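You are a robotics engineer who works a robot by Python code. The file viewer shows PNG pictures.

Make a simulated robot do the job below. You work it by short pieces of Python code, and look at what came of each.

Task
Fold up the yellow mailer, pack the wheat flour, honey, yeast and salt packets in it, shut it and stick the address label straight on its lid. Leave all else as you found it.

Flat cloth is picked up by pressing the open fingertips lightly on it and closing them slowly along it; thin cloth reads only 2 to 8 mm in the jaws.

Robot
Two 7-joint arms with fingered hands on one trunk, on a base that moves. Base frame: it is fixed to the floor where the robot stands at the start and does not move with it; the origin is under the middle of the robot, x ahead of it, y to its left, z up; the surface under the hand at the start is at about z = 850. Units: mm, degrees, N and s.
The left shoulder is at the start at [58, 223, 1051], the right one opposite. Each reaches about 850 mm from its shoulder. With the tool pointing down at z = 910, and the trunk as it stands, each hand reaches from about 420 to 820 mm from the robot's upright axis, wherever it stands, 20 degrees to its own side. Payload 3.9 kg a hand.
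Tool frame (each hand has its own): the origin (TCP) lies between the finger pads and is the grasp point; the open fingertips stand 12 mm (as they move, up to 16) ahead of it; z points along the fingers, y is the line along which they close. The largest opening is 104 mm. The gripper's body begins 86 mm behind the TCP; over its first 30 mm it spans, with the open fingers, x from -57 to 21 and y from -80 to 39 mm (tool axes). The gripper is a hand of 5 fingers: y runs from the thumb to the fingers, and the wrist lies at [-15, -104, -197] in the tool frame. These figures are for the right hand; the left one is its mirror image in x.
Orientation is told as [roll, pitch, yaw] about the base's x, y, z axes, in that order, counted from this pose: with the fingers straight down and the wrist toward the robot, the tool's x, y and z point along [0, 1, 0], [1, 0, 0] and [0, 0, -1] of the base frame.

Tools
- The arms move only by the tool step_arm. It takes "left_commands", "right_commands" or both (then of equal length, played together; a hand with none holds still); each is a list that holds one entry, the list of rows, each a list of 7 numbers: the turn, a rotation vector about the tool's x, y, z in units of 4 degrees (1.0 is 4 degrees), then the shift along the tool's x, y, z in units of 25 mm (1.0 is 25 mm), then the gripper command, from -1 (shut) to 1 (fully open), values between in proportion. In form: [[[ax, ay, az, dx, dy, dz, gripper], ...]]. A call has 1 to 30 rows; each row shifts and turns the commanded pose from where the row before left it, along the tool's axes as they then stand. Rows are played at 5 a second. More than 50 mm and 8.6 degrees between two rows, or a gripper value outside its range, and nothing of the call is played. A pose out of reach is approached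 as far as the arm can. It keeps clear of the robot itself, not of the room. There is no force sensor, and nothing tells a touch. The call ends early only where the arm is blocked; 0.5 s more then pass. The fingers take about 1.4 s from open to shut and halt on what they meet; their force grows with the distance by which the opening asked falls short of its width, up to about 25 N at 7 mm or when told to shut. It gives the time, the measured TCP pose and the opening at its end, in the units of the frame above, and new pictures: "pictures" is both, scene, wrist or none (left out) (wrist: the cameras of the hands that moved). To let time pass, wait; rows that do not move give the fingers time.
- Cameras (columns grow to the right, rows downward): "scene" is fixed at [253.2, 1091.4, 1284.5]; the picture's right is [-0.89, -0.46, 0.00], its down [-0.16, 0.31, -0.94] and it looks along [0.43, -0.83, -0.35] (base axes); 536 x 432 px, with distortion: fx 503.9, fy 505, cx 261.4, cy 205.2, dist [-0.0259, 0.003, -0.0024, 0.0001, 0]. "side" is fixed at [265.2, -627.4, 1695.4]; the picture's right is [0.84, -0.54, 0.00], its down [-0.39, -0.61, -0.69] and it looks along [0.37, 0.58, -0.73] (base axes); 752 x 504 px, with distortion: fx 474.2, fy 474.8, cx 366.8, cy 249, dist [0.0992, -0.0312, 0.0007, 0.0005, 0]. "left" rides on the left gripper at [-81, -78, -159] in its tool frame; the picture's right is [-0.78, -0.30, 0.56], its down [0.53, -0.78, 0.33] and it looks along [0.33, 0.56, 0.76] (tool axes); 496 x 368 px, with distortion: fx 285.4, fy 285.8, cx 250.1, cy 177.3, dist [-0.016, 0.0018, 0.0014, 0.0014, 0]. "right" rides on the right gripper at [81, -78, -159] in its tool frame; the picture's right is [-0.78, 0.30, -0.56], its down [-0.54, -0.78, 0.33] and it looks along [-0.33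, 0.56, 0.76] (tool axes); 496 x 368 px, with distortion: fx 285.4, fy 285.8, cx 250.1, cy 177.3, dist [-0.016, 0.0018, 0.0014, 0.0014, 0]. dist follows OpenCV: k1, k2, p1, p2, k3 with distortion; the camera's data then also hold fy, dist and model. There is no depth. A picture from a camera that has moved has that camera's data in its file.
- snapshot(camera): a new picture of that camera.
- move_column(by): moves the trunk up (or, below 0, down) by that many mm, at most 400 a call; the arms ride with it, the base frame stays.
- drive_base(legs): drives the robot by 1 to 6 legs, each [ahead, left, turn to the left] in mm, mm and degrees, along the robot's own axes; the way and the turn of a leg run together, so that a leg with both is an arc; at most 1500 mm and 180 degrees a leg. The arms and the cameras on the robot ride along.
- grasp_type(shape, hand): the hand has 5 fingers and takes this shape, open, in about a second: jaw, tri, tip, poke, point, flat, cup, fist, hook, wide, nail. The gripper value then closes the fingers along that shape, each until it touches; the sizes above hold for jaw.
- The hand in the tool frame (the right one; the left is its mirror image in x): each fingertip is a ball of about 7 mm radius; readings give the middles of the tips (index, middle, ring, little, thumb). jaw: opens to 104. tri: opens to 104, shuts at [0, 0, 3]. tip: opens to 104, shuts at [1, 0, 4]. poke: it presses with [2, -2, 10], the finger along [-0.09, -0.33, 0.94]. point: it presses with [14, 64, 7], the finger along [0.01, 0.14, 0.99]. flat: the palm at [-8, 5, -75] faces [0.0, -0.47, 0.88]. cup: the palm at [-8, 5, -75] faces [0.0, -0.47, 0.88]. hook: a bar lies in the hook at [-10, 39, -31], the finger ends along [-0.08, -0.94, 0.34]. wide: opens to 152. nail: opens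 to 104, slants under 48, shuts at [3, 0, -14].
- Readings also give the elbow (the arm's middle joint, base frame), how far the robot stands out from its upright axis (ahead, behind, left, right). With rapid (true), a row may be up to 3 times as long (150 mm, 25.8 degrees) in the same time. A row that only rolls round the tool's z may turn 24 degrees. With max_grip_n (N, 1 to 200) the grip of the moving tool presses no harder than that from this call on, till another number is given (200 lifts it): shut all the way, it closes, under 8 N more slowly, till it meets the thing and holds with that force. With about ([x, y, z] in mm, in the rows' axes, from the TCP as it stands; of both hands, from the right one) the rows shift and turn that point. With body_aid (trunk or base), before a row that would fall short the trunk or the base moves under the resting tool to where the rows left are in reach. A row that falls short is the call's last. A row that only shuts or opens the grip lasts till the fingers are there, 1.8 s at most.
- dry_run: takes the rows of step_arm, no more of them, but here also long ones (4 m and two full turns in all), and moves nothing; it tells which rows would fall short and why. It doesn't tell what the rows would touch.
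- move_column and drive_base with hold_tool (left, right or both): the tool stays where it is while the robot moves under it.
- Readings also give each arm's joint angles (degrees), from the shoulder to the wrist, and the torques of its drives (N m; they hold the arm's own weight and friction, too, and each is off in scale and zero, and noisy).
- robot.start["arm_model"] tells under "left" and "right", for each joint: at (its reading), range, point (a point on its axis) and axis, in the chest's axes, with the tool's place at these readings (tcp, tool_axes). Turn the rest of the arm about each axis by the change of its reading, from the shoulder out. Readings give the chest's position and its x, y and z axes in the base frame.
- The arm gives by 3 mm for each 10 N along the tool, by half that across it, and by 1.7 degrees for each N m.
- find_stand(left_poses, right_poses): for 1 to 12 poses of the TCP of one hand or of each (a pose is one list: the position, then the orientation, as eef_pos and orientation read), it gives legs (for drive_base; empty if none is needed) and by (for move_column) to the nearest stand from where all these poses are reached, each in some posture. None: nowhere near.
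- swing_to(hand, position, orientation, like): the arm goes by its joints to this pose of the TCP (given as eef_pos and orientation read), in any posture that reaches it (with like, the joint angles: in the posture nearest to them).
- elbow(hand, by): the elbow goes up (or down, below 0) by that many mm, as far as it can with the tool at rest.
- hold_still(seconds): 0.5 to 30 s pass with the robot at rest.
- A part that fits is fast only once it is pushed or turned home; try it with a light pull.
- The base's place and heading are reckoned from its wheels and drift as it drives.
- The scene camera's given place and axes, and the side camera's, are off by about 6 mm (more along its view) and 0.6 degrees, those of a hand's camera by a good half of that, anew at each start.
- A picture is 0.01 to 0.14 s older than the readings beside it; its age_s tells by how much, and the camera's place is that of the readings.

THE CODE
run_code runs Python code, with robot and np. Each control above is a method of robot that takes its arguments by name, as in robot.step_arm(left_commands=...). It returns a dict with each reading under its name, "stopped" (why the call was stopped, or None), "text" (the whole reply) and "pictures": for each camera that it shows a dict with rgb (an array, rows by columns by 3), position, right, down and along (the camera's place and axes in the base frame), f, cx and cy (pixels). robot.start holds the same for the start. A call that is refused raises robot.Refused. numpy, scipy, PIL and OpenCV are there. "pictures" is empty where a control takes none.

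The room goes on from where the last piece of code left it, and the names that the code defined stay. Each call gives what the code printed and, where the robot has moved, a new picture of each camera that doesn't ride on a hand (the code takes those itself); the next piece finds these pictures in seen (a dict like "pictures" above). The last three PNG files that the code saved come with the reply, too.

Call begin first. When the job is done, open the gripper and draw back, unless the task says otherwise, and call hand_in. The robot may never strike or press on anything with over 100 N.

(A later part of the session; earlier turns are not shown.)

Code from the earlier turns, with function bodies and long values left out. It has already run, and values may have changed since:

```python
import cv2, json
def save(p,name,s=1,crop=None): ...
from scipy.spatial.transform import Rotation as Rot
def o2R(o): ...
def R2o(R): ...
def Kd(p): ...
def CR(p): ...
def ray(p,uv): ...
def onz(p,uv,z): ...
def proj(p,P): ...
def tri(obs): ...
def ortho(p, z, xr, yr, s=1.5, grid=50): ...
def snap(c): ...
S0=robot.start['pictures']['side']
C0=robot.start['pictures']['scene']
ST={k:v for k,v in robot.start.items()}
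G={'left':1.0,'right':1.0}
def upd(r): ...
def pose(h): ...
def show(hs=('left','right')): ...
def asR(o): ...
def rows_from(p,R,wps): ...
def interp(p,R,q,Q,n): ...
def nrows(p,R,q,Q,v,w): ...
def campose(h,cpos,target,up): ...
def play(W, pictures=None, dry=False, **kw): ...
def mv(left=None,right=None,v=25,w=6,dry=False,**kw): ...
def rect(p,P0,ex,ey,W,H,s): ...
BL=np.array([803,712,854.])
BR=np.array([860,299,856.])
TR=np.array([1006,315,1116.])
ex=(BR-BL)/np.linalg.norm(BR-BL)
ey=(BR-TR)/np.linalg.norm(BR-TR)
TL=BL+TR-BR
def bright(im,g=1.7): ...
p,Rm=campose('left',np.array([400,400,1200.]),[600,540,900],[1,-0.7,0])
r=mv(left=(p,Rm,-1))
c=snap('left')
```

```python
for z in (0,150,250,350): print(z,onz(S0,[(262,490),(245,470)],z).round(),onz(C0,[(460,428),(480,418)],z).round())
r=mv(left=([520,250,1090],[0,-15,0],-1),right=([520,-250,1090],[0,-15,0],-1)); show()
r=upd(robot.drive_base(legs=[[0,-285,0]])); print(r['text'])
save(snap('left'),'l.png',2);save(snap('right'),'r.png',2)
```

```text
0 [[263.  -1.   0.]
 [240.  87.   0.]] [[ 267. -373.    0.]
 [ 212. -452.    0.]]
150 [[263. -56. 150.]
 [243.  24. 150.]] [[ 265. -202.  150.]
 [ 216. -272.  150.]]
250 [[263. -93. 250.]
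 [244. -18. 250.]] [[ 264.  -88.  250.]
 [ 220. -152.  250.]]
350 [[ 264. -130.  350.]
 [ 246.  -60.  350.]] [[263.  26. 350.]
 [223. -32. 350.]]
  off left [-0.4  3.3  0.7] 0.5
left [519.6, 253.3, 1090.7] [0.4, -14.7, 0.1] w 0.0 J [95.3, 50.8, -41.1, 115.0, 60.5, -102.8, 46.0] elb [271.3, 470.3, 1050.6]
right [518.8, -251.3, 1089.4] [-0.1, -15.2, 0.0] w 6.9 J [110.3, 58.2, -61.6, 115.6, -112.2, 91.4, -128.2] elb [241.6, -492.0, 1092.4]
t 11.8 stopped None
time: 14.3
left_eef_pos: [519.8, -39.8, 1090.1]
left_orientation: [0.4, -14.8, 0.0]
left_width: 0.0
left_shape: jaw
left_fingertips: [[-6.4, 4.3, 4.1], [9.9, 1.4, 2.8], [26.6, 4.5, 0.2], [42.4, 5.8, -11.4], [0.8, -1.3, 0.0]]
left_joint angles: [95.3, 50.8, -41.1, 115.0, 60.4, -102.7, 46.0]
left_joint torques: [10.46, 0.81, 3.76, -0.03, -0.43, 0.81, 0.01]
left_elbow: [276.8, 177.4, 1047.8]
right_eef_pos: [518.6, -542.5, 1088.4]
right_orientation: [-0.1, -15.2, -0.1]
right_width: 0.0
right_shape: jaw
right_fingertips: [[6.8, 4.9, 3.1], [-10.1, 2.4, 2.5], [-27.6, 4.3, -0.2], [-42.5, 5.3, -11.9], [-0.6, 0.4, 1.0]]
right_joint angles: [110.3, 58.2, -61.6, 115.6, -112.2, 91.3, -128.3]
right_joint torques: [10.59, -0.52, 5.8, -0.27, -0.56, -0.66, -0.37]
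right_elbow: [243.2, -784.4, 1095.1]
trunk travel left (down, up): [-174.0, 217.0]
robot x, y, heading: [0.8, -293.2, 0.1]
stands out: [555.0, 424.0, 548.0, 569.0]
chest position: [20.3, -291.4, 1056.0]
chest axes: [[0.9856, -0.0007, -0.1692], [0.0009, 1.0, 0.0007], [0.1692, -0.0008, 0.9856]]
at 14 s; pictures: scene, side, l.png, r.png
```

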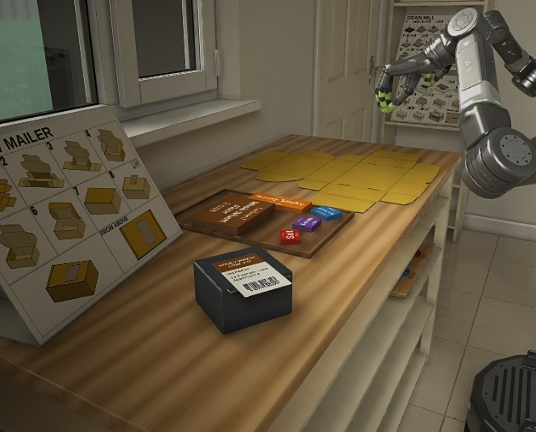

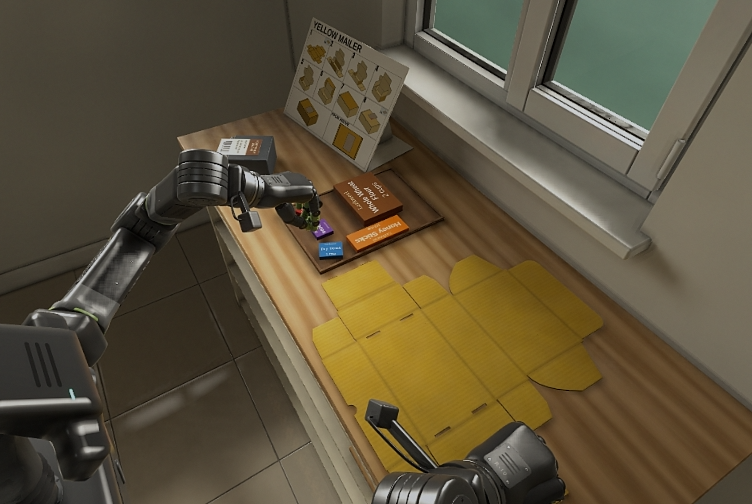

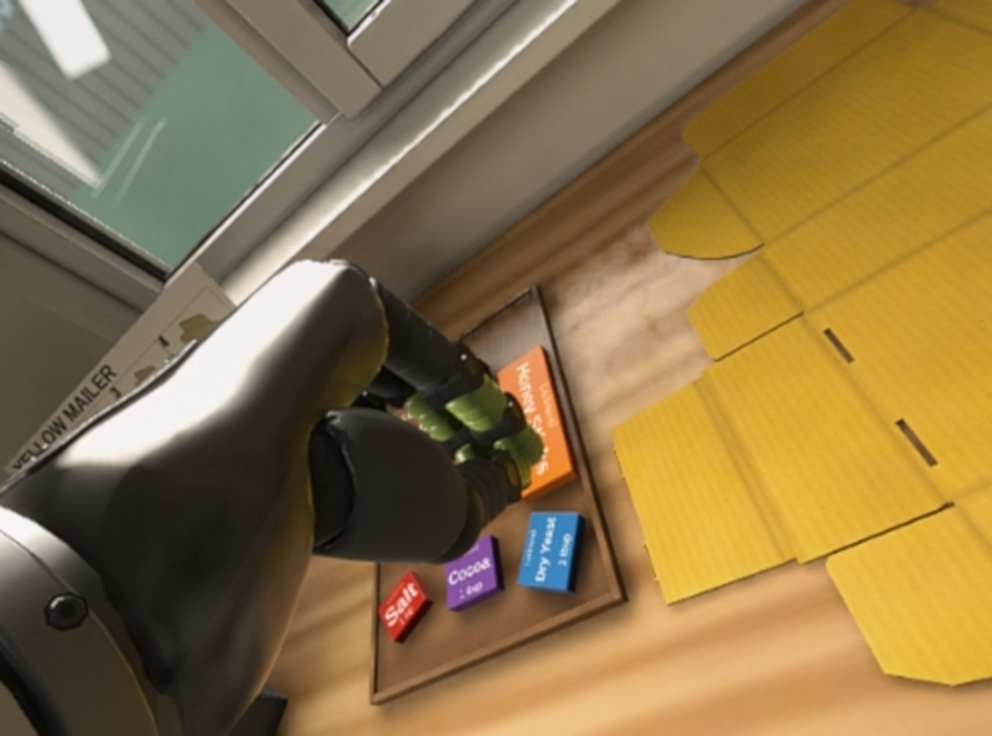

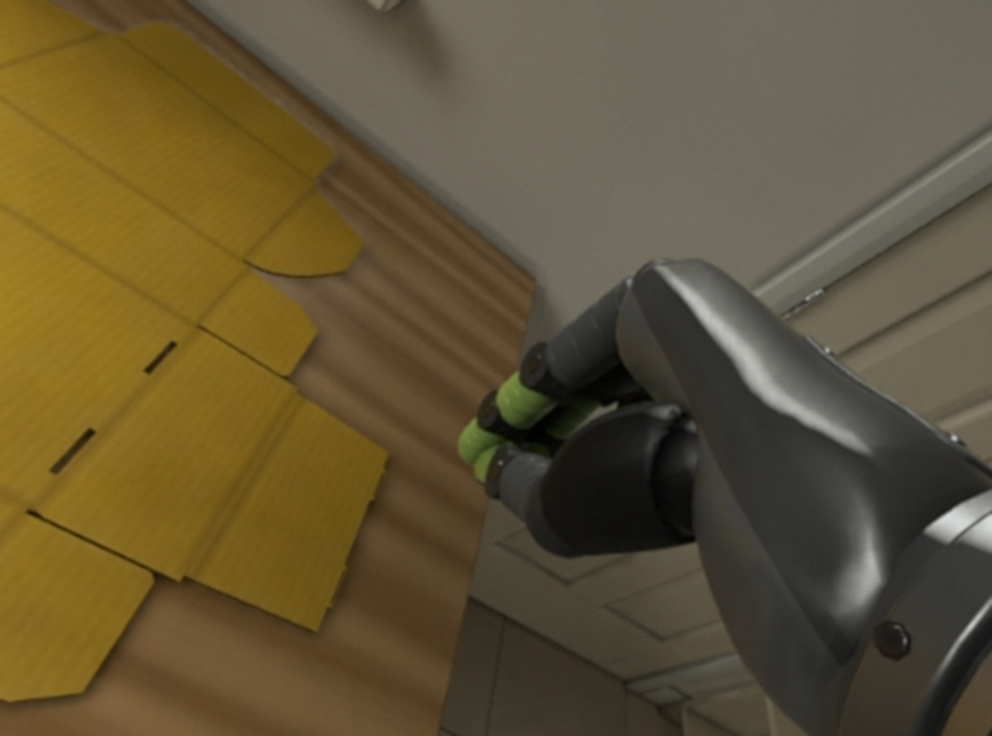

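```python
views={'left':[snap('left')],'right':[snap('right')]}
for (pl,ol),(pr,orr) in [(([520,-130,1080],[0,0,0]),([520,-450,1080],[0,0,0])),
                         (([600,-80,1050],[-20,5,-20]),([600,-500,1050],[20,5,20])),
                         (([520,-60,990],[-20,-10,-45]),([520,-520,990],[20,-10,45])),
                         (([680,-130,1080],[-15,0,-10]),([680,-450,1080],[15,0,10]))]:
    r=mv(left=(pl,ol),right=(pr,orr)); robot.hold_still(seconds=0.5); show()
    for h in views: views[h].append(snap(h))
def sheet(ims,cols):
    ims=[np.asarray(i['rgb'] if isinstance(i,dict) else i) for i in ims]
    while len(ims)%cols: ims.append(np.zeros_like(ims[0]))
    return np.vstack([np.hstack(ims[i:i+cols]) for i in range(0,len(ims),cols)])
save(sheet(views['left'],3),'l.png'); save(sheet(views['right'],3),'r.png')
```

```text
left [519.7, -130.0, 1080.7] [0.1, 0.0, 0.1] w 0.0 J [110.6, 38.2, -61.3, 103.0, 72.3, -105.6, 57.2] elb [318.6, 121.7, 1113.0]
right [518.1, -450.1, 1080.6] [-0.1, 0.5, -0.1] w 0.0 J [114.8, 39.4, -66.9, 102.8, -104.3, 102.2, -121.4] elb [309.6, -709.2, 1132.2]
t 15.6 stopped None
left [600.1, -79.6, 1049.4] [-20.4, 4.8, -20.3] w 0.0 J [99.4, 40.1, -51.8, 73.3, 88.3, -90.4, 20.1] elb [315.9, 131.9, 1063.2]
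right [602.2, -499.2, 1050.2] [19.9, 4.3, 20.3] w 0.0 J [103.0, 41.7, -58.7, 73.5, -87.8, 86.6, -160.0] elb [311.9, -721.1, 1075.6]
t 17.9 stopped None
  off left [13.9 -2.5 12.4] 5.8
  off right [31.4  7.8 25.1] 11.8
left [533.9, -62.5, 1002.4] [-20.5, -7.2, -39.9] w 0.0 J [83.6, 54.3, -43.7, 90.5, 103.2, -80.4, 0.3] elb [253.8, 191.7, 1012.1]
right [551.4, -512.2, 1015.1] [21.1, -4.0, 34.8] w 0.0 J [81.9, 45.7, -34.1, 86.9, -87.7, 89.7, -172.5] elb [288.3, -741.6, 995.3]
t 19.9 stopped None
  off left [ 4.1 -2.1 -2.5] 0.2
left [684.1, -132.1, 1077.5] [-14.8, 0.1, -10.0] w 0.0 J [107.3, 25.4, -57.1, 57.2, 74.5, -84.4, 24.1] elb [356.0, 54.5, 1100.2]
right [680.6, -449.8, 1081.1] [15.0, 0.2, 9.7] w 0.0 J [104.7, 23.5, -49.4, 57.4, -111.5, 88.2, -156.5] elb [358.9, -631.7, 1090.9]
t 22.5 stopped None
at 23 s; pictures: scene, side, l.png, r.png
```

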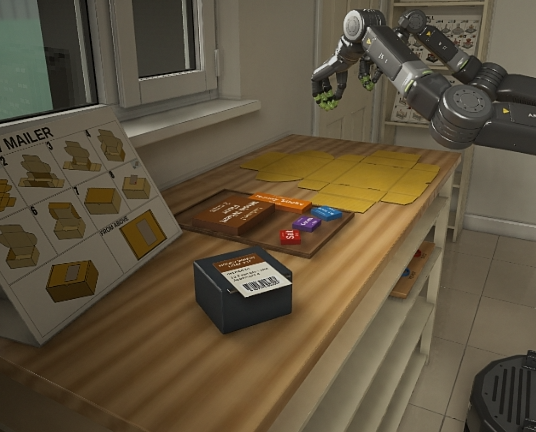

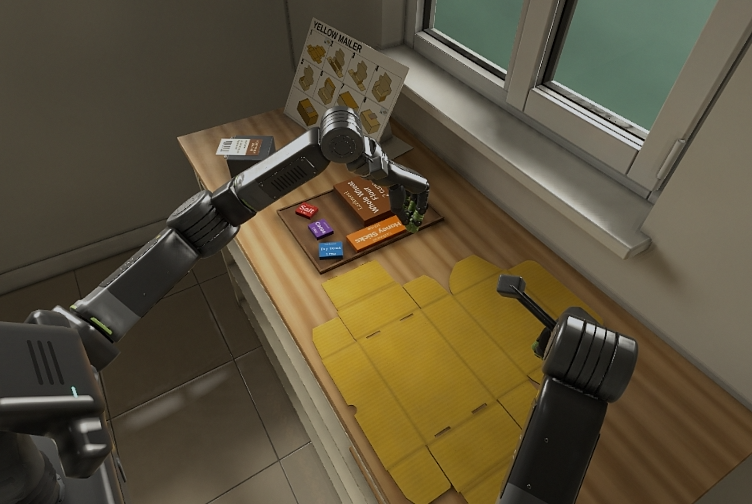

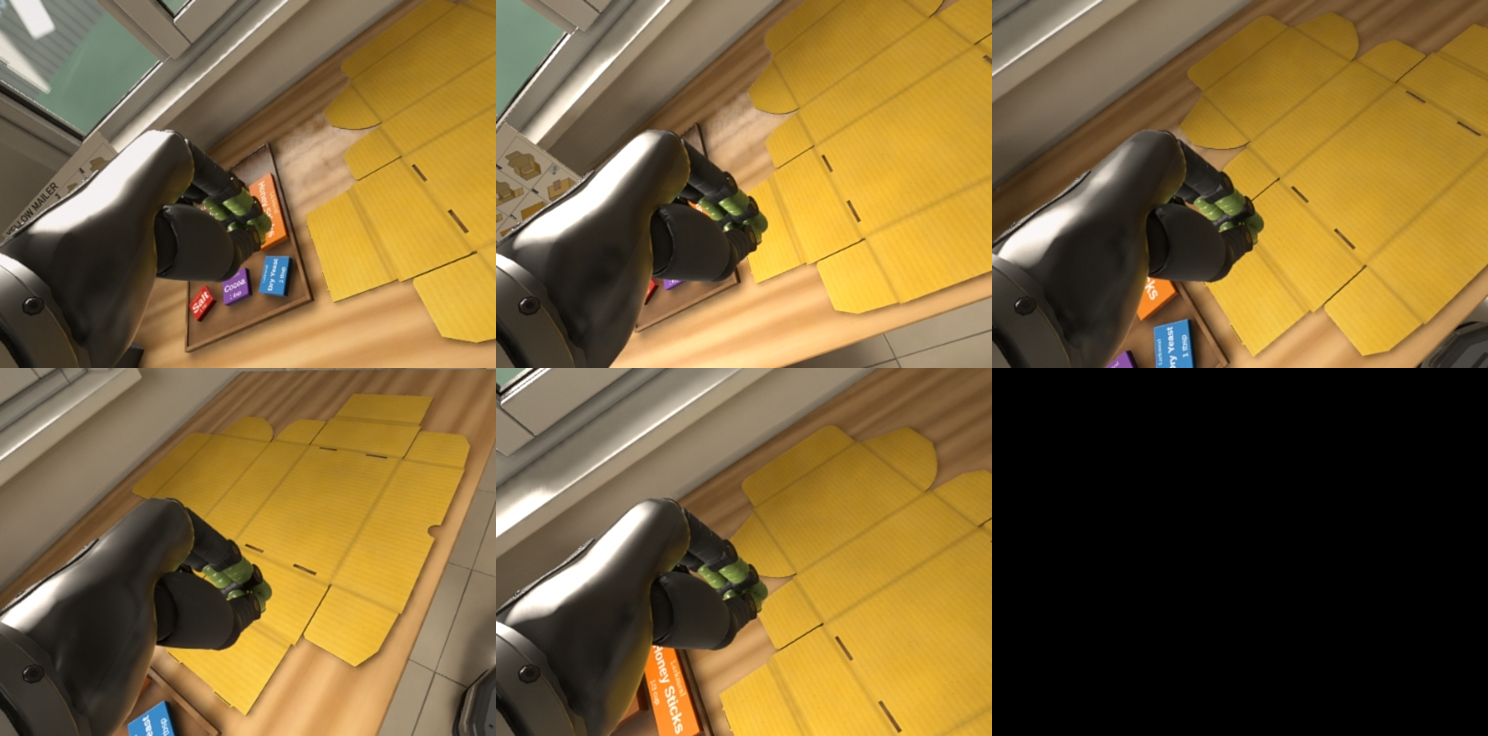

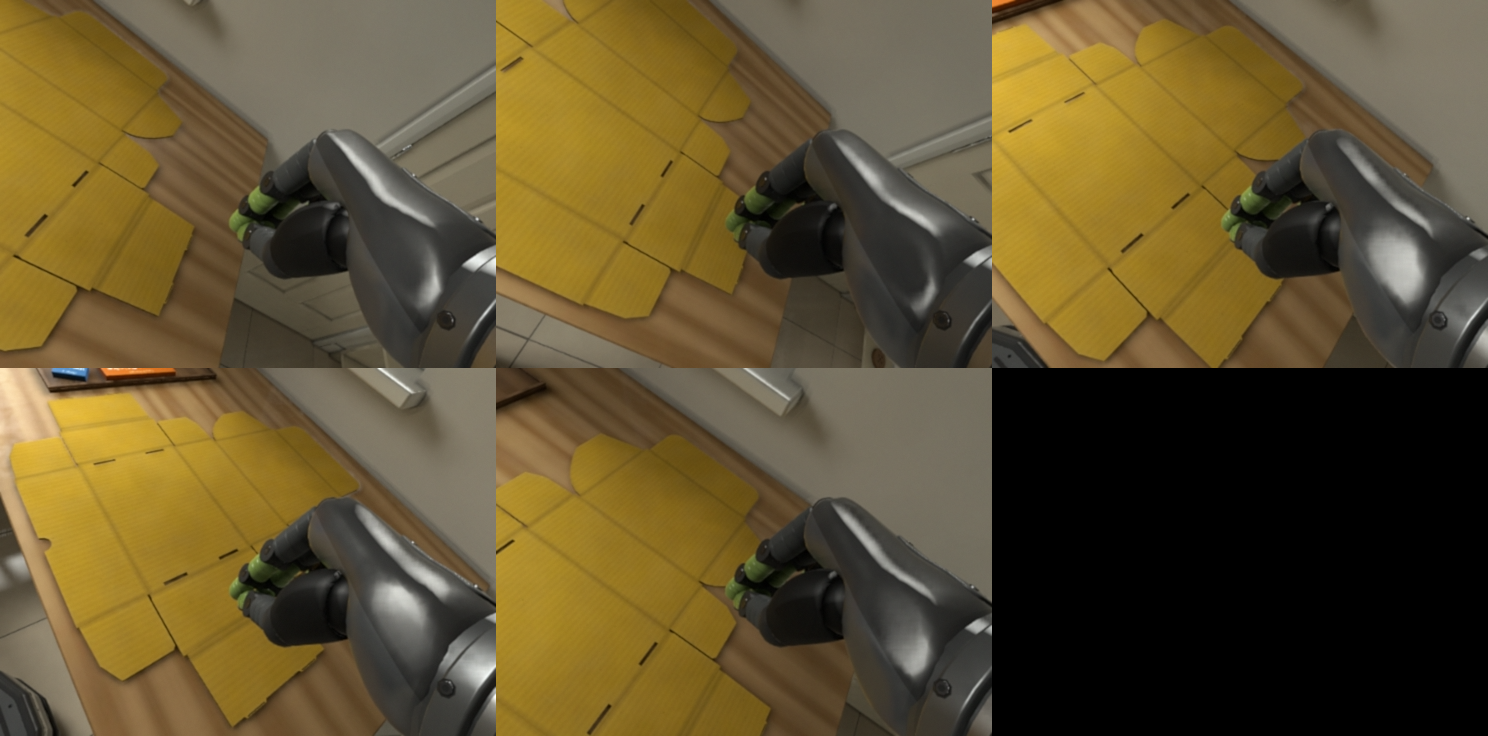

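```python
XR=(420,1040);YR=(-620,40)
save(ortho(views['left'][2],852,XR,YR,1.8),'o1.png');save(ortho(views['right'][2],852,XR,YR,1.8),'o2.png');save(ortho(views['right'][3],852,XR,YR,1.8),'o3.png')
```

```text
at 23 s; pictures: o1.png, o2.png, o3.png
```

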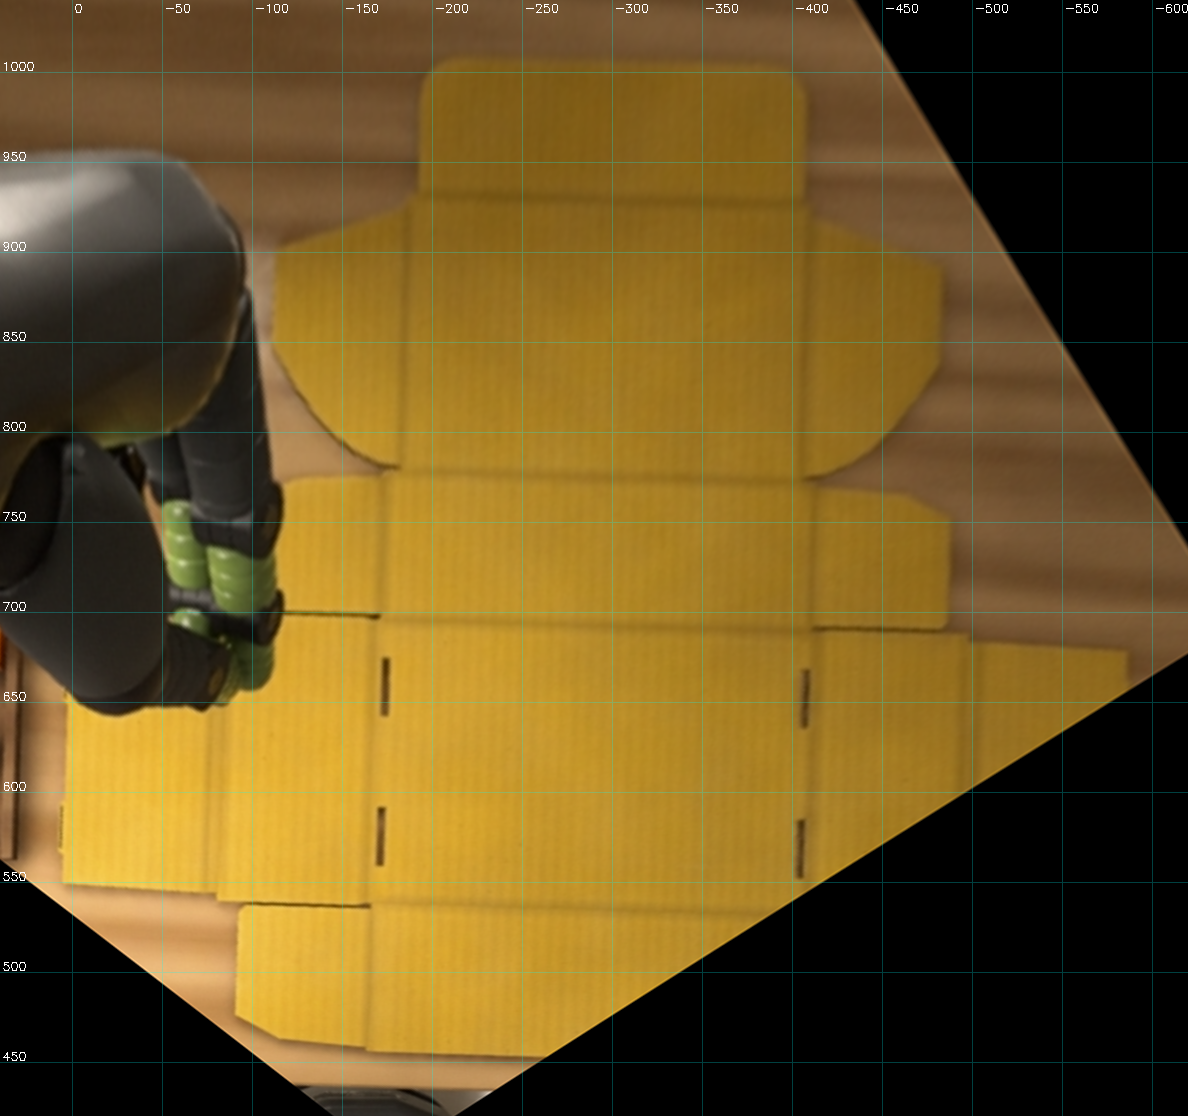

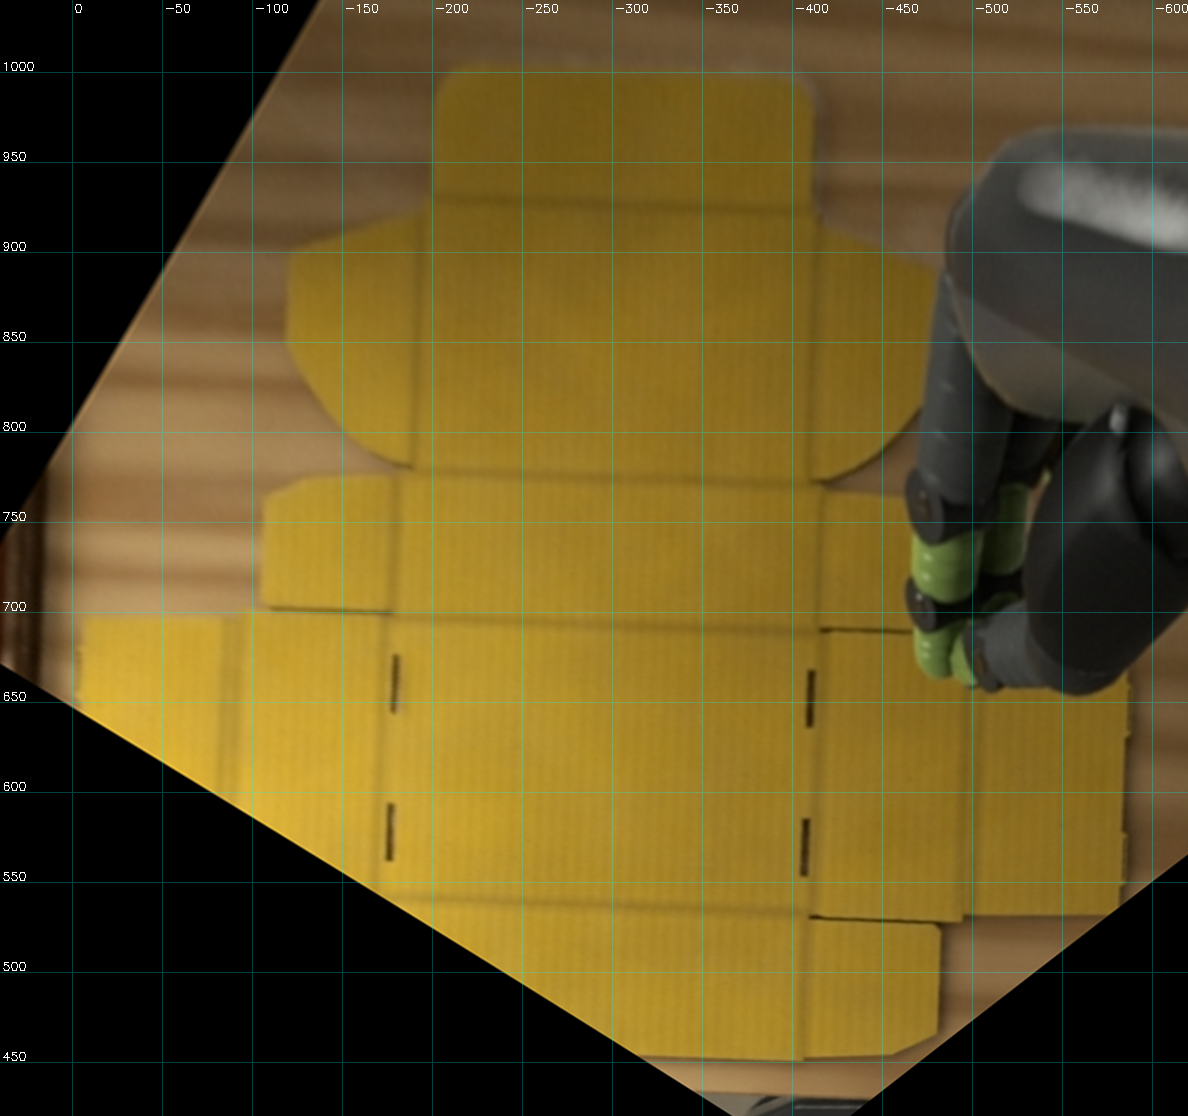

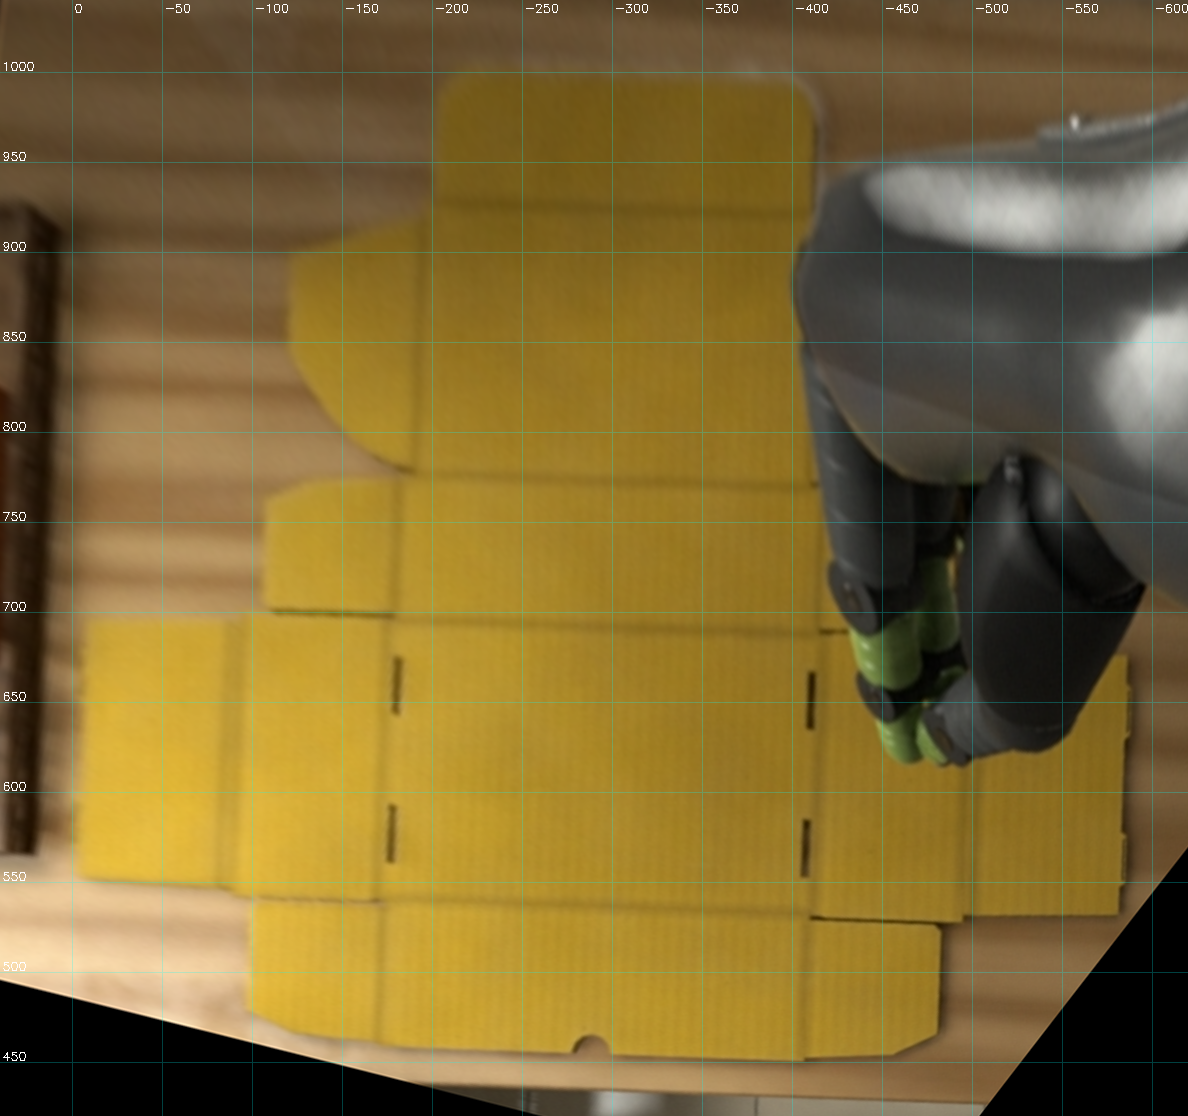

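```python
from scipy.optimize import least_squares
feats=[(659,-174),(576,-171),(652,-407),(569,-404),(698,-170),(537,-165),(690,-413),(530,-408),(780,-182),(773,-406),(932,-188),(925,-408),(477,-91),(549,5),(542,-80),(457,-163),(452,-405),(466,-481),(532,-581),(677,-586),(528,-490),(750,-488),(764,-104),(902,-114),(890,-482),(460,-287),(688,-490),(700,-97),(1000,-200),(998,-402)]
def hand_mask(h):
    m=np.full((368,496),255,np.uint8)
    poly=np.array([(0,245),(60,195),(150,125),(190,125),(245,185),(280,215),(280,255),(235,290),(160,290),(140,368),(0,368)])
    if h=='right': poly=np.c_[500-poly[:,0],poly[:,1]]
    cv2.fillPoly(m,[poly],0); return m
def patch(p,h,c,R_,s=2,z=852):
    im=rect(p,[c[0]+R_,c[1]+R_,z],[0,-1,0],[-1,0,0],2*R_,2*R_,s).astype(np.float32)
    q=dict(p); q['rgb']=np.repeat(hand_mask(h)[:,:,None],3,2)
    m=rect(q,[c[0]+R_,c[1]+R_,z],[0,-1,0],[-1,0,0],2*R_,2*R_,s)[:,:,0]
    g=np.log(im[:,:,1]+5)-0.5*np.log(im[:,:,2]+15); g=cv2.GaussianBlur(g,(0,0),1.5)-cv2.GaussianBlur(g,(0,0),10)
    return g,(m>200).all()
allv=[(h,p) for h in views for p in views[h]]
obs=[]
for fi,f in enumerate(feats):
    cand=[(np.linalg.norm(np.array(p['position'])-[f[0],f[1],852]),i) for i,(h,p) in enumerate(allv) if patch(p,h,f,28)[1]]
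    if len(cand)<3: continue
    cand.sort(); h0,p0=allv[cand[0][1]]; T,_=patch(p0,h0,f,20)
    for _,i in cand:
        h,p=allv[i]; I,_=patch(p,h,f,32); res=cv2.matchTemplate(I,T,cv2.TM_CCOEFF_NORMED); _,mx,_,loc=cv2.minMaxLoc(res)
        if mx<0.6 or min(loc)==0 or max(loc)==res.shape[0]-1: continue
        x,y=loc; dx=0.5*(res[y,x-1]-res[y,x+1])/(res[y,x-1]-2*res[y,x]+res[y,x+1]); dy=0.5*(res[y-1,x]-res[y+1,x])/(res[y-1,x]-2*res[y,x]+res[y+1,x])
        P=[f[0]-((y+dy)/2-12),f[1]-((x+dx)/2-12),852]; obs.append((fi,i,proj(p,P)[0]))
print(len(obs))
def corr(p,x):
    q=dict(p); C=CR(p); q['position']=np.array(p['position'])+x[:3]@C; C2=Rot.from_rotvec(x[3:6],degrees=True).as_matrix()@C
    q['right'],q['down'],q['along']=C2; return q
def res(x):
    cx={'left':x[:6],'right':x[6:12]}; pts=x[12:12+3*len(feats)].reshape(-1,3); pv=x[12+3*len(feats):].reshape(-1,6)
    cams=[corr(corr(p,cx[h]),pv[i]) for i,(h,p) in enumerate(allv)]
    r=[(proj(cams[i],pts[fi])[0]-uv)/0.4 for fi,i,uv in obs]
    return np.concatenate(r+[x[:12]/np.tile([2.5,2.5,3,.3,.3,.3],2),((pts-np.c_[feats,np.full(len(feats),852)])/20).ravel(),(pv/[.5,.5,.5,.12,.12,.12]).ravel()])
x0=np.r_[np.zeros(12),np.c_[feats,np.full(len(feats),852.)].ravel(),np.zeros(6*len(allv))]
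sol=least_squares(res,x0,loss='soft_l1',max_nfev=30)
print(sol.x[:12].round(2)); pts=sol.x[12:12+3*len(feats)].reshape(-1,3)
for i,f in enumerate(feats): print(f,pts[i].round(1),sum(o[0]==i for o in obs))
print(np.median(np.abs(sol.fun[:2*len(obs)]))*0.4)
```

```text
129
[-0.31 -2.25 -1.84  0.16 -0.07 -0.26 -0.98 -1.33 -4.84 -0.21  0.03  0.09]
(659, -174) [ 658.7 -174.2  852.4] 6
(576, -171) [ 576.  -171.6  852.4] 4
(652, -407) [ 651.3 -403.5  852.2] 6
(569, -404) [ 568.4 -400.9  852.4] 4
(698, -170) [ 697.8 -170.3  852.6] 6
(537, -165) [ 536.9 -165.5  852.2] 4
(690, -413) [ 689.5 -409.8  852. ] 6
(530, -408) [ 528.9 -405.1  852.3] 4
(780, -182) [ 780.3 -183.   852. ] 7
(773, -406) [ 774.7 -402.2  852. ] 6
(932, -188) [ 931.8 -189.2  852.8] 7
(925, -408) [ 927.6 -403.8  852.4] 7
(477, -91) [477. -91. 852.] 0
(549, 5) [549.   5. 852.] 0
(542, -80) [543.2 -79.3 852.3] 4
(457, -163) [ 456.3 -163.6  852.5] 3
(452, -405) [ 449.8 -402.3  852.2] 4
(466, -481) [ 464.2 -479.3  852.4] 3
(532, -581) [ 532. -581.  852.] 0
(677, -586) [ 677. -586.  852.] 0
(528, -490) [ 527.  -488.3  852.3] 5
(750, -488) [ 749.6 -483.8  852.6] 4
(764, -104) [ 762.2 -105.6  853.3] 4
(902, -114) [ 902.1 -107.2  854.1] 5
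(890, -482) [ 887.8 -483.   852.7] 4
(460, -287) [ 460. -287.  852.] 0
(688, -490) [ 687.8 -487.3  852.2] 5
(700, -97) [699.8 -97.1 852.9] 5
(1000, -200) [ 999.1 -201.1  853.2] 8
(998, -402) [1000.  -397.5  853.5] 8
0.060831341259032
at 23 s; pictures: none, as the robot has not moved
```

```python
CX={'left':sol.x[:6].copy(),'right':sol.x[6:12].copy()}
def snap(c):
    p=robot.snapshot(camera=c)['pictures'][c]
    return corr(p,CX[c]) if c in CX else p
BX=dict(c=np.array([613.6,-287.6,850.]),yaw=-1.8)
def Rz(a): return Rot.from_euler('z',a,degrees=True).as_matrix()
def Rx(a): return Rot.from_euler('x',a,degrees=True).as_matrix()
def Ry(a): return Rot.from_euler('y',a,degrees=True).as_matrix()
def B(u,v,w=0): return BX['c']+Rz(BX['yaw'])@np.array([u,v,w],float)
def Binv(P): return (np.array(P,float)-BX['c'])@Rz(BX['yaw'])
def inB(p):
    q=dict(p); q['position']=Binv(p['position']); C=CR(p)@Rz(BX['yaw']); q['right'],q['down'],q['along']=C; return q
vs=[(h,corr(p,CX[h])) for h,p in allv]
acc=0;ws=0
for h,p in vs[1:5]+vs[6:]:
    q=inB(p); im=ortho(q,2.5,(-180,410),(-310,310),2,0).astype(float); q['rgb']=np.repeat(hand_mask(h)[:,:,None],3,2); m=ortho(q,2.5,(-180,410),(-310,310),2,0)[:,:,:1]/255.
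    m=cv2.GaussianBlur(cv2.erode(m,np.ones((25,25))),(0,0),5)[:,:,None]
    xs=np.arange(410,-180,-.5)[:,None]; ys=np.arange(310,-310,-.5)[None]; d=np.sqrt((xs-q['position'][0])**2+(ys-q['position'][1])**2+q['position'][2]**2)
    w=m*(300/d[:,:,None])**8; acc=acc+im*w; ws=ws+w
im=(acc/(ws+1e-9)).astype(np.uint8).copy()
for x in range(-160,410,20): r_=(410-x)*2; cv2.line(im,(0,r_),(12,r_),(255,255,255),1); cv2.putText(im,str(x),(14,r_+4),0,0.35,(255,255,255),1)
for y in range(-300,310,20): c_=(310-y)*2; cv2.line(im,(c_,0),(c_,12),(255,255,255),1); cv2.putText(im,str(y),(c_-10,24),0,0.33,(255,255,255),1)
save(im,'blank.png'); blankim=im
g=im[:,:,1].astype(float)
def mins(prof,co):
    hp=prof-cv2.GaussianBlur(prof.reshape(-1,1),(0,0),8).ravel()
    return [(co[i],round(hp[i],1)) for i in range(2,len(hp)-2) if hp[i]==hp[max(0,i-5):i+6].min() and hp[i]<-2]
print('u',mins(g[:,560:680].mean(1),np.arange(410,-180,-.5)))
for u0 in (0,-120,120,240): print('v@',u0,mins(g[(410-u0-15)*2:(410-u0+15)*2].mean(0),np.arange(310,-310,-.5)))
```

```text
u [(np.float64(402.0), np.float64(-7.8)), (np.float64(397.5), np.float64(-7.7)), (np.float64(315.5), np.float64(-3.7)), (np.float64(162.0), np.float64(-5.7)), (np.float64(79.5), np.float64(-6.9)), (np.float64(-78.0), np.float64(-7.1)), (np.float64(-153.0), np.float64(-3.7)), (np.float64(-162.5), np.float64(-23.1))]
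v@ 0 [(np.float64(293.0), np.float64(-20.3)), (np.float64(265.5), np.float64(-2.2)), (np.float64(250.0), np.float64(-2.6)), (np.float64(243.0), np.float64(-2.4)), (np.float64(235.0), np.float64(-2.1)), (np.float64(227.5), np.float64(-2.5)), (np.float64(212.0), np.float64(-8.9)), (np.float64(204.5), np.float64(-6.5)), (np.float64(186.0), np.float64(-2.5)), (np.float64(178.5), np.float64(-2.6)), (np.float64(171.0), np.float64(-2.6)), (np.float64(163.0), np.float64(-2.3)), (np.float64(148.0), np.float64(-2.4)), (np.float64(122.5), np.float64(-8.5)), (np.float64(108.5), np.float64(-2.5)), (np.float64(101.0), np.float64(-2.3)), (np.float64(93.0), np.float64(-2.4)), (np.float64(78.0), np.float64(-2.4)), (np.float64(70.5), np.float64(-2.2)), (np.float64(62.5), np.float64(-2.0)), (np.float64(47.5), np.float64(-2.1)), (np.float64(-124.0), np.float64(-6.3)), (np.float64(-205.5), np.float64(-4.0)), (np.float64(-213.5), np.float64(-4.9)), (np.float64(-297.0), np.float64(-25.1))]
v@ -120 [(np.float64(194.0), np.float64(-23.8)), (np.float64(182.0), np.float64(-3.0)), (np.float64(174.5), np.float64(-2.4)), (np.float64(158.5), np.float64(-3.1)), (np.float64(151.5), np.float64(-2.0)), (np.float64(135.5), np.float64(-2.4)), (np.float64(119.5), np.float64(-11.0)), (np.float64(104.0), np.float64(-2.9)), (np.float64(96.5), np.float64(-2.9)), (np.float64(88.5), np.float64(-2.3)), (np.float64(81.0), np.float64(-2.1)), (np.float64(73.0), np.float64(-2.2)), (np.float64(65.5), np.float64(-2.8)), (np.float64(58.0), np.float64(-2.4)), (np.float64(50.5), np.float64(-2.2)), (np.float64(42.5), np.float64(-2.2)), (np.float64(35.0), np.float64(-2.3)), (np.float64(27.5), np.float64(-2.4)), (np.float64(12.0), np.float64(-2.0)), (np.float64(4.5), np.float64(-2.1)), (np.float64(-3.5), np.float64(-2.4)), (np.float64(-18.5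), np.float64(-2.0)), (np.float64(-34.0), np.float64(-2.1)), (np.float64(-49.5), np.float64(-2.1)), (np.float64(-57.0), np.float64(-2.1)), (np.float64(-72.0), np.float64(-2.1)), (np.float64(-80.0), np.float64(-2.0)), (np.float64(-119.5), np.float64(-7.6)), (np.float64(-197.5), np.float64(-30.3))]
v@ 120 [(np.float64(296.0), np.float64(-2.3)), (np.float64(195.0), np.float64(-4.6)), (np.float64(144.5), np.float64(-2.0)), (np.float64(118.5), np.float64(-8.0)), (np.float64(-120.5), np.float64(-7.0)), (np.float64(-199.0), np.float64(-10.9))]
v@ 240 [(np.float64(303.0), np.float64(-4.1)), (np.float64(299.5), np.float64(-3.8)), (np.float64(296.0), np.float64(-3.1)), (np.float64(292.5), np.float64(-2.1)), (np.float64(185.5), np.float64(-3.3)), (np.float64(110.0), np.float64(-6.6)), (np.float64(-113.0), np.float64(-5.6)), (np.float64(-188.5), np.float64(-5.9))]
at 23 s; pictures: blank.png
```

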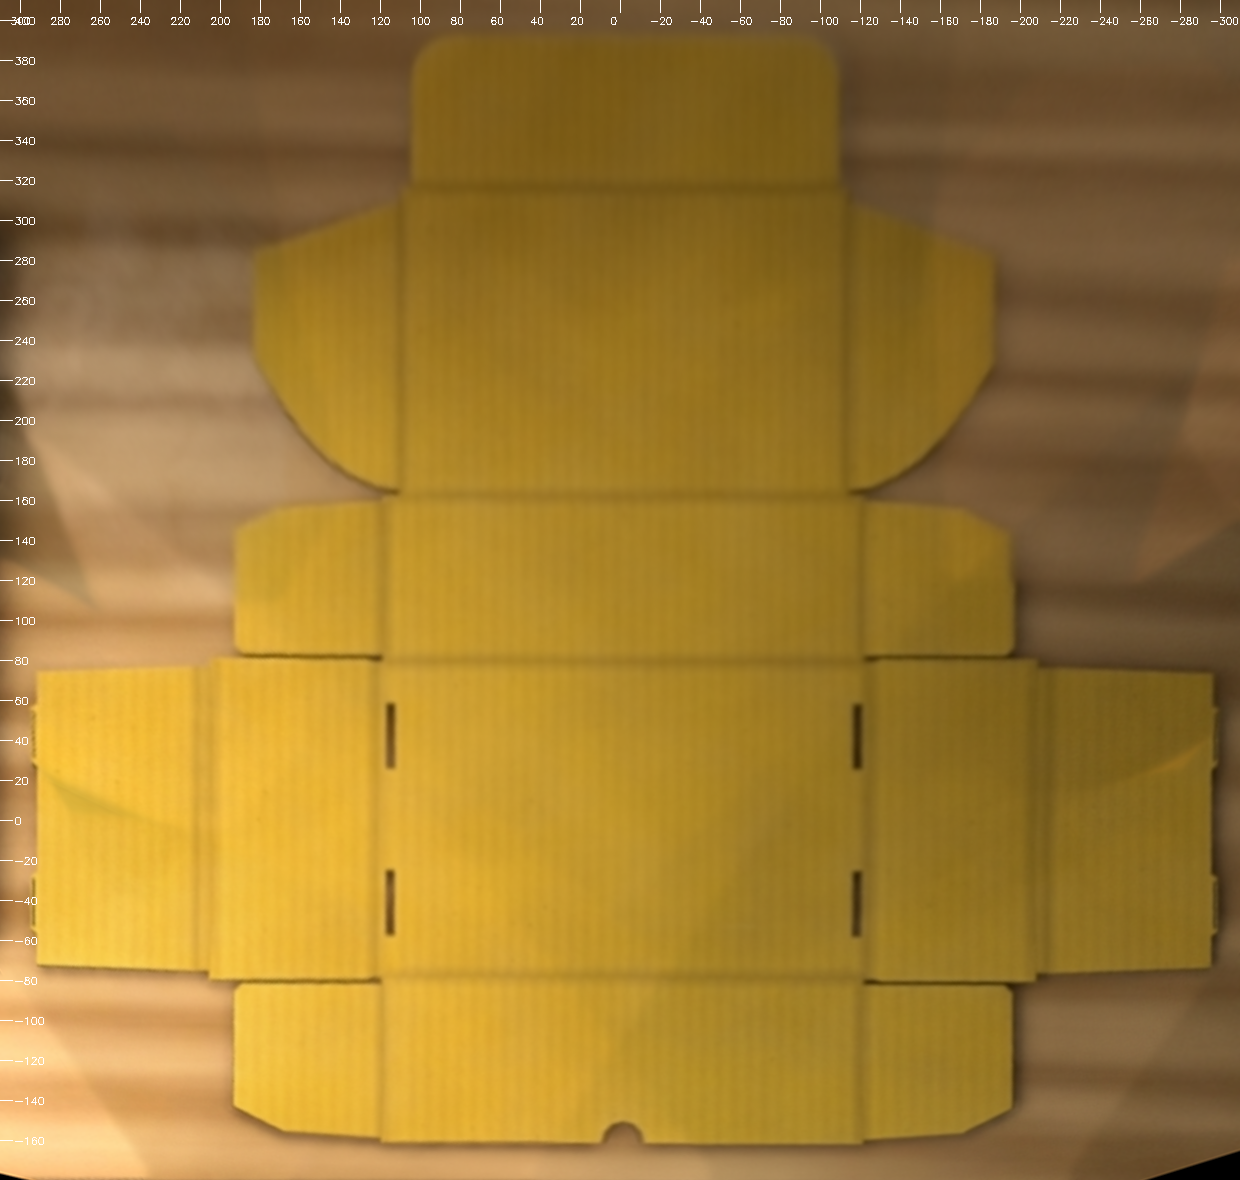

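```python
BX['c']=B(0.7,-1.0,0); print(BX)
r=mv(left=([560,-60,1120],[0,-15,0]),right=([560,-520,1150],[0,-15,0])); show()
try:
    r=upd(robot.swing_to(hand='right',position=[560,-520,1150],orientation=[0,-15,0],like=[95,50,-41,105,60,-95,46])); show()
except robot.Refused as e: print(e)
```

```text
{'c': array([ 614.26824383, -288.62149409,  850.        ]), 'yaw': -1.8}
  off right [ 1.6 -3.6 -3.4] 0.6
left [559.4, -59.0, 1122.6] [-0.1, -15.2, 0.0] w 0.0 J [110.4, 48.3, -58.6, 103.9, 64.2, -94.3, 47.2] elb [281.9, 168.6, 1106.6]
right [561.6, -523.6, 1146.6] [0.2, -15.6, 0.0] w 0.0 J [106.4, 42.8, -47.9, 100.5, -120.5, 101.4, -137.6] elb [306.1, -729.9, 1093.2]
t 24.9 stopped None
left [559.1, -58.3, 1121.2] [-0.1, -15.1, -0.1] w 0.0 J [110.9, 48.7, -59.8, 103.9, 64.8, -93.5, 47.4] elb [281.9, 166.8, 1110.5]
right [559.0, -520.2, 1150.7] [0.1, -15.1, 0.0] w 0.0 J [123.8, 48.9, -72.9, 99.8, 71.7, -88.7, 48.3] elb [264.4, -749.5, 1151.3]
t 30.4 stopped None
at 30 s; pictures: scene, side
```

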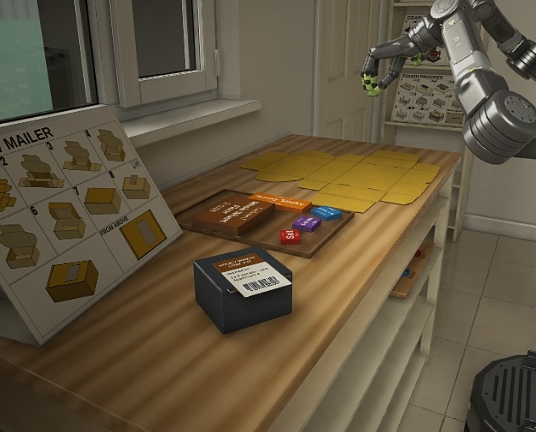

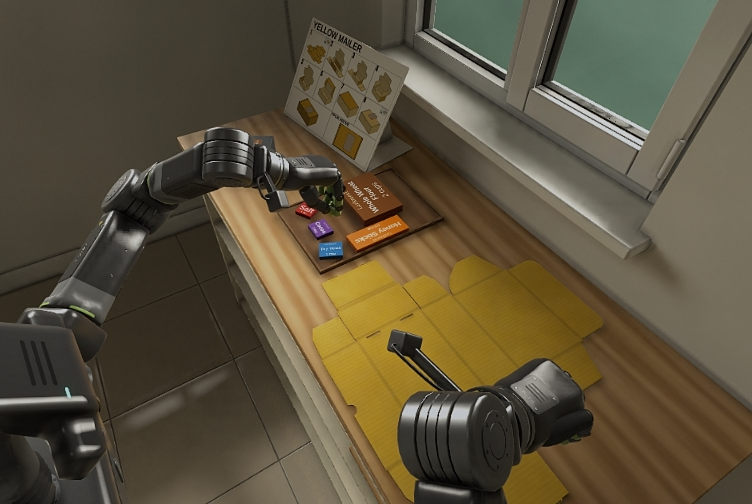

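```python
AM=robot.start['arm_model']
def rotm(ax,a):
    x,y,z=ax; c,s=np.cos(a),np.sin(a); C=1-c
    return np.array([[c+x*x*C,x*y*C-z*s,x*z*C+y*s],[y*x*C+z*s,c+y*y*C,y*z*C-x*s],[z*x*C-y*s,z*y*C+x*s,c+z*z*C]])
AMn={h:dict(at=np.array(m['at']),rng=np.array(m['range']),pt=np.array(m['point']),ax=np.array(m['axis'])/np.linalg.norm(m['axis'],axis=1)[:,None],tcp=np.array(m['tcp']),T=np.array(m['tool_axes']).T) for h,m in AM.items()}
def chest(): return np.array(ST['chest position'],float),np.array(ST['chest axes'],float).T
def fk(h,q,ch=None):
    m=AMn[h]; t,R=ch if ch is not None else chest(); pts=[];axs=[]
    for i in range(7):
        pts.append(t+R@m['pt'][i]); axs.append(R@m['ax'][i])
        Ri=rotm(m['ax'][i],np.radians(q[i]-m['at'][i])); t=t+R@(m['pt'][i]-Ri@m['pt'][i]); R=R@Ri
    return t+R@m['tcp'],R@m['T'],np.array(pts),np.array(axs)
def ik(h,p,R,q0=None,ch=None,it=80):
    q=np.array(ST[h+'_joint angles'] if q0 is None else q0,float); rg=AMn[h]['rng']; mid=rg.mean(1); half=(rg[:,1]-rg[:,0])/2
    for k in range(it):
        t,T,pts,axs=fk(h,q,ch); e=np.r_[(p-t)/300,Rot.from_matrix(R@T.T).as_rotvec()]
        J=np.vstack([np.cross(axs,t-pts).T/300,axs.T]); Ji=J.T@np.linalg.inv(J@J.T+1e-3*np.eye(6))
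        s=(q-mid)/half; g=-0.3*s**5*(k<it-15)
        dq=np.degrees(Ji@e+(np.eye(7)-Ji@J)@g); dq*=min(1,12/max(1e-9,np.abs(dq).max())); q=np.clip(q+dq,rg[:,0],rg[:,1])
    t,T,pts,axs=fk(h,q,ch)
    return q,np.linalg.norm(t-p),np.degrees(Rot.from_matrix(R@T.T).magnitude()),np.minimum(q-rg[:,0],rg[:,1]-q).min(),pts
for h in ('left','right'):
    t,T,pts,_=fk(h,ST[h+'_joint angles']); print(t.round(1),R2o(T).round(1),pts.round())
for up in ([0,0,1],[1,0,1],[-1,0,1],[1,0,0],[1,0,0.4]):
    p,Rm=campose('left',np.array([520,-150,1120.]),[640,-400,1050],up); q,e,ea,m,_=ik('left',p,Rm); print(up,p.round(),R2o(Rm).round(),q.round(),round(e),round(ea),round(m))
```

```text
[ 557.1  -59.8 1124.9] [ -0.1 -15.1  -0.2] [[  57. -138. 1054.]
 [  57.  -68. 1054.]
 [ 120.    6. 1067.]
 [ 280.  166. 1110.]
 [ 330.  107. 1171.]
 [ 405.  -44. 1288.]
 [ 448.  -44. 1254.]]
[ 557.7 -520.6 1152.3] [  0.  -15.1   0.1] [[  57. -445. 1054.]
 [  56. -514. 1054.]
 [ 115. -588. 1080.]
 [ 263. -749. 1154.]
 [ 318. -689. 1210.]
 [ 405. -536. 1315.]
 [ 449. -536. 1282.]]
[0, 0, 1] [ 596. -311. 1039.] [-50. -38. -42.] [ 69.  12. -23.  72. 101. -66. -14.] 0 0 35
[1, 0, 1] [ 577. -323. 1047.] [-85. -15. -16.] [ 58.  16. -25.  89.  94. -47.  32.] 0 0 39
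[-1, 0, 1] [ 621. -302. 1048.] [  7. -36. -91.] [ 85.  14. -34.  60. 103. -75. -54.] 0 0 37
[1, 0, 0] [ 569. -333. 1070.] [-109.   19.   -6.] [ 52.  14. -26. 106.  58. -43. 104.] 0 0 37
[1, 0, 0.4] [ 571. -328. 1057.] [-98.   1.  -9.] [ 59.  24. -37.  98.  85. -31.  68.] 0 0 46
at 30 s; pictures: none, as the robot has not moved
```

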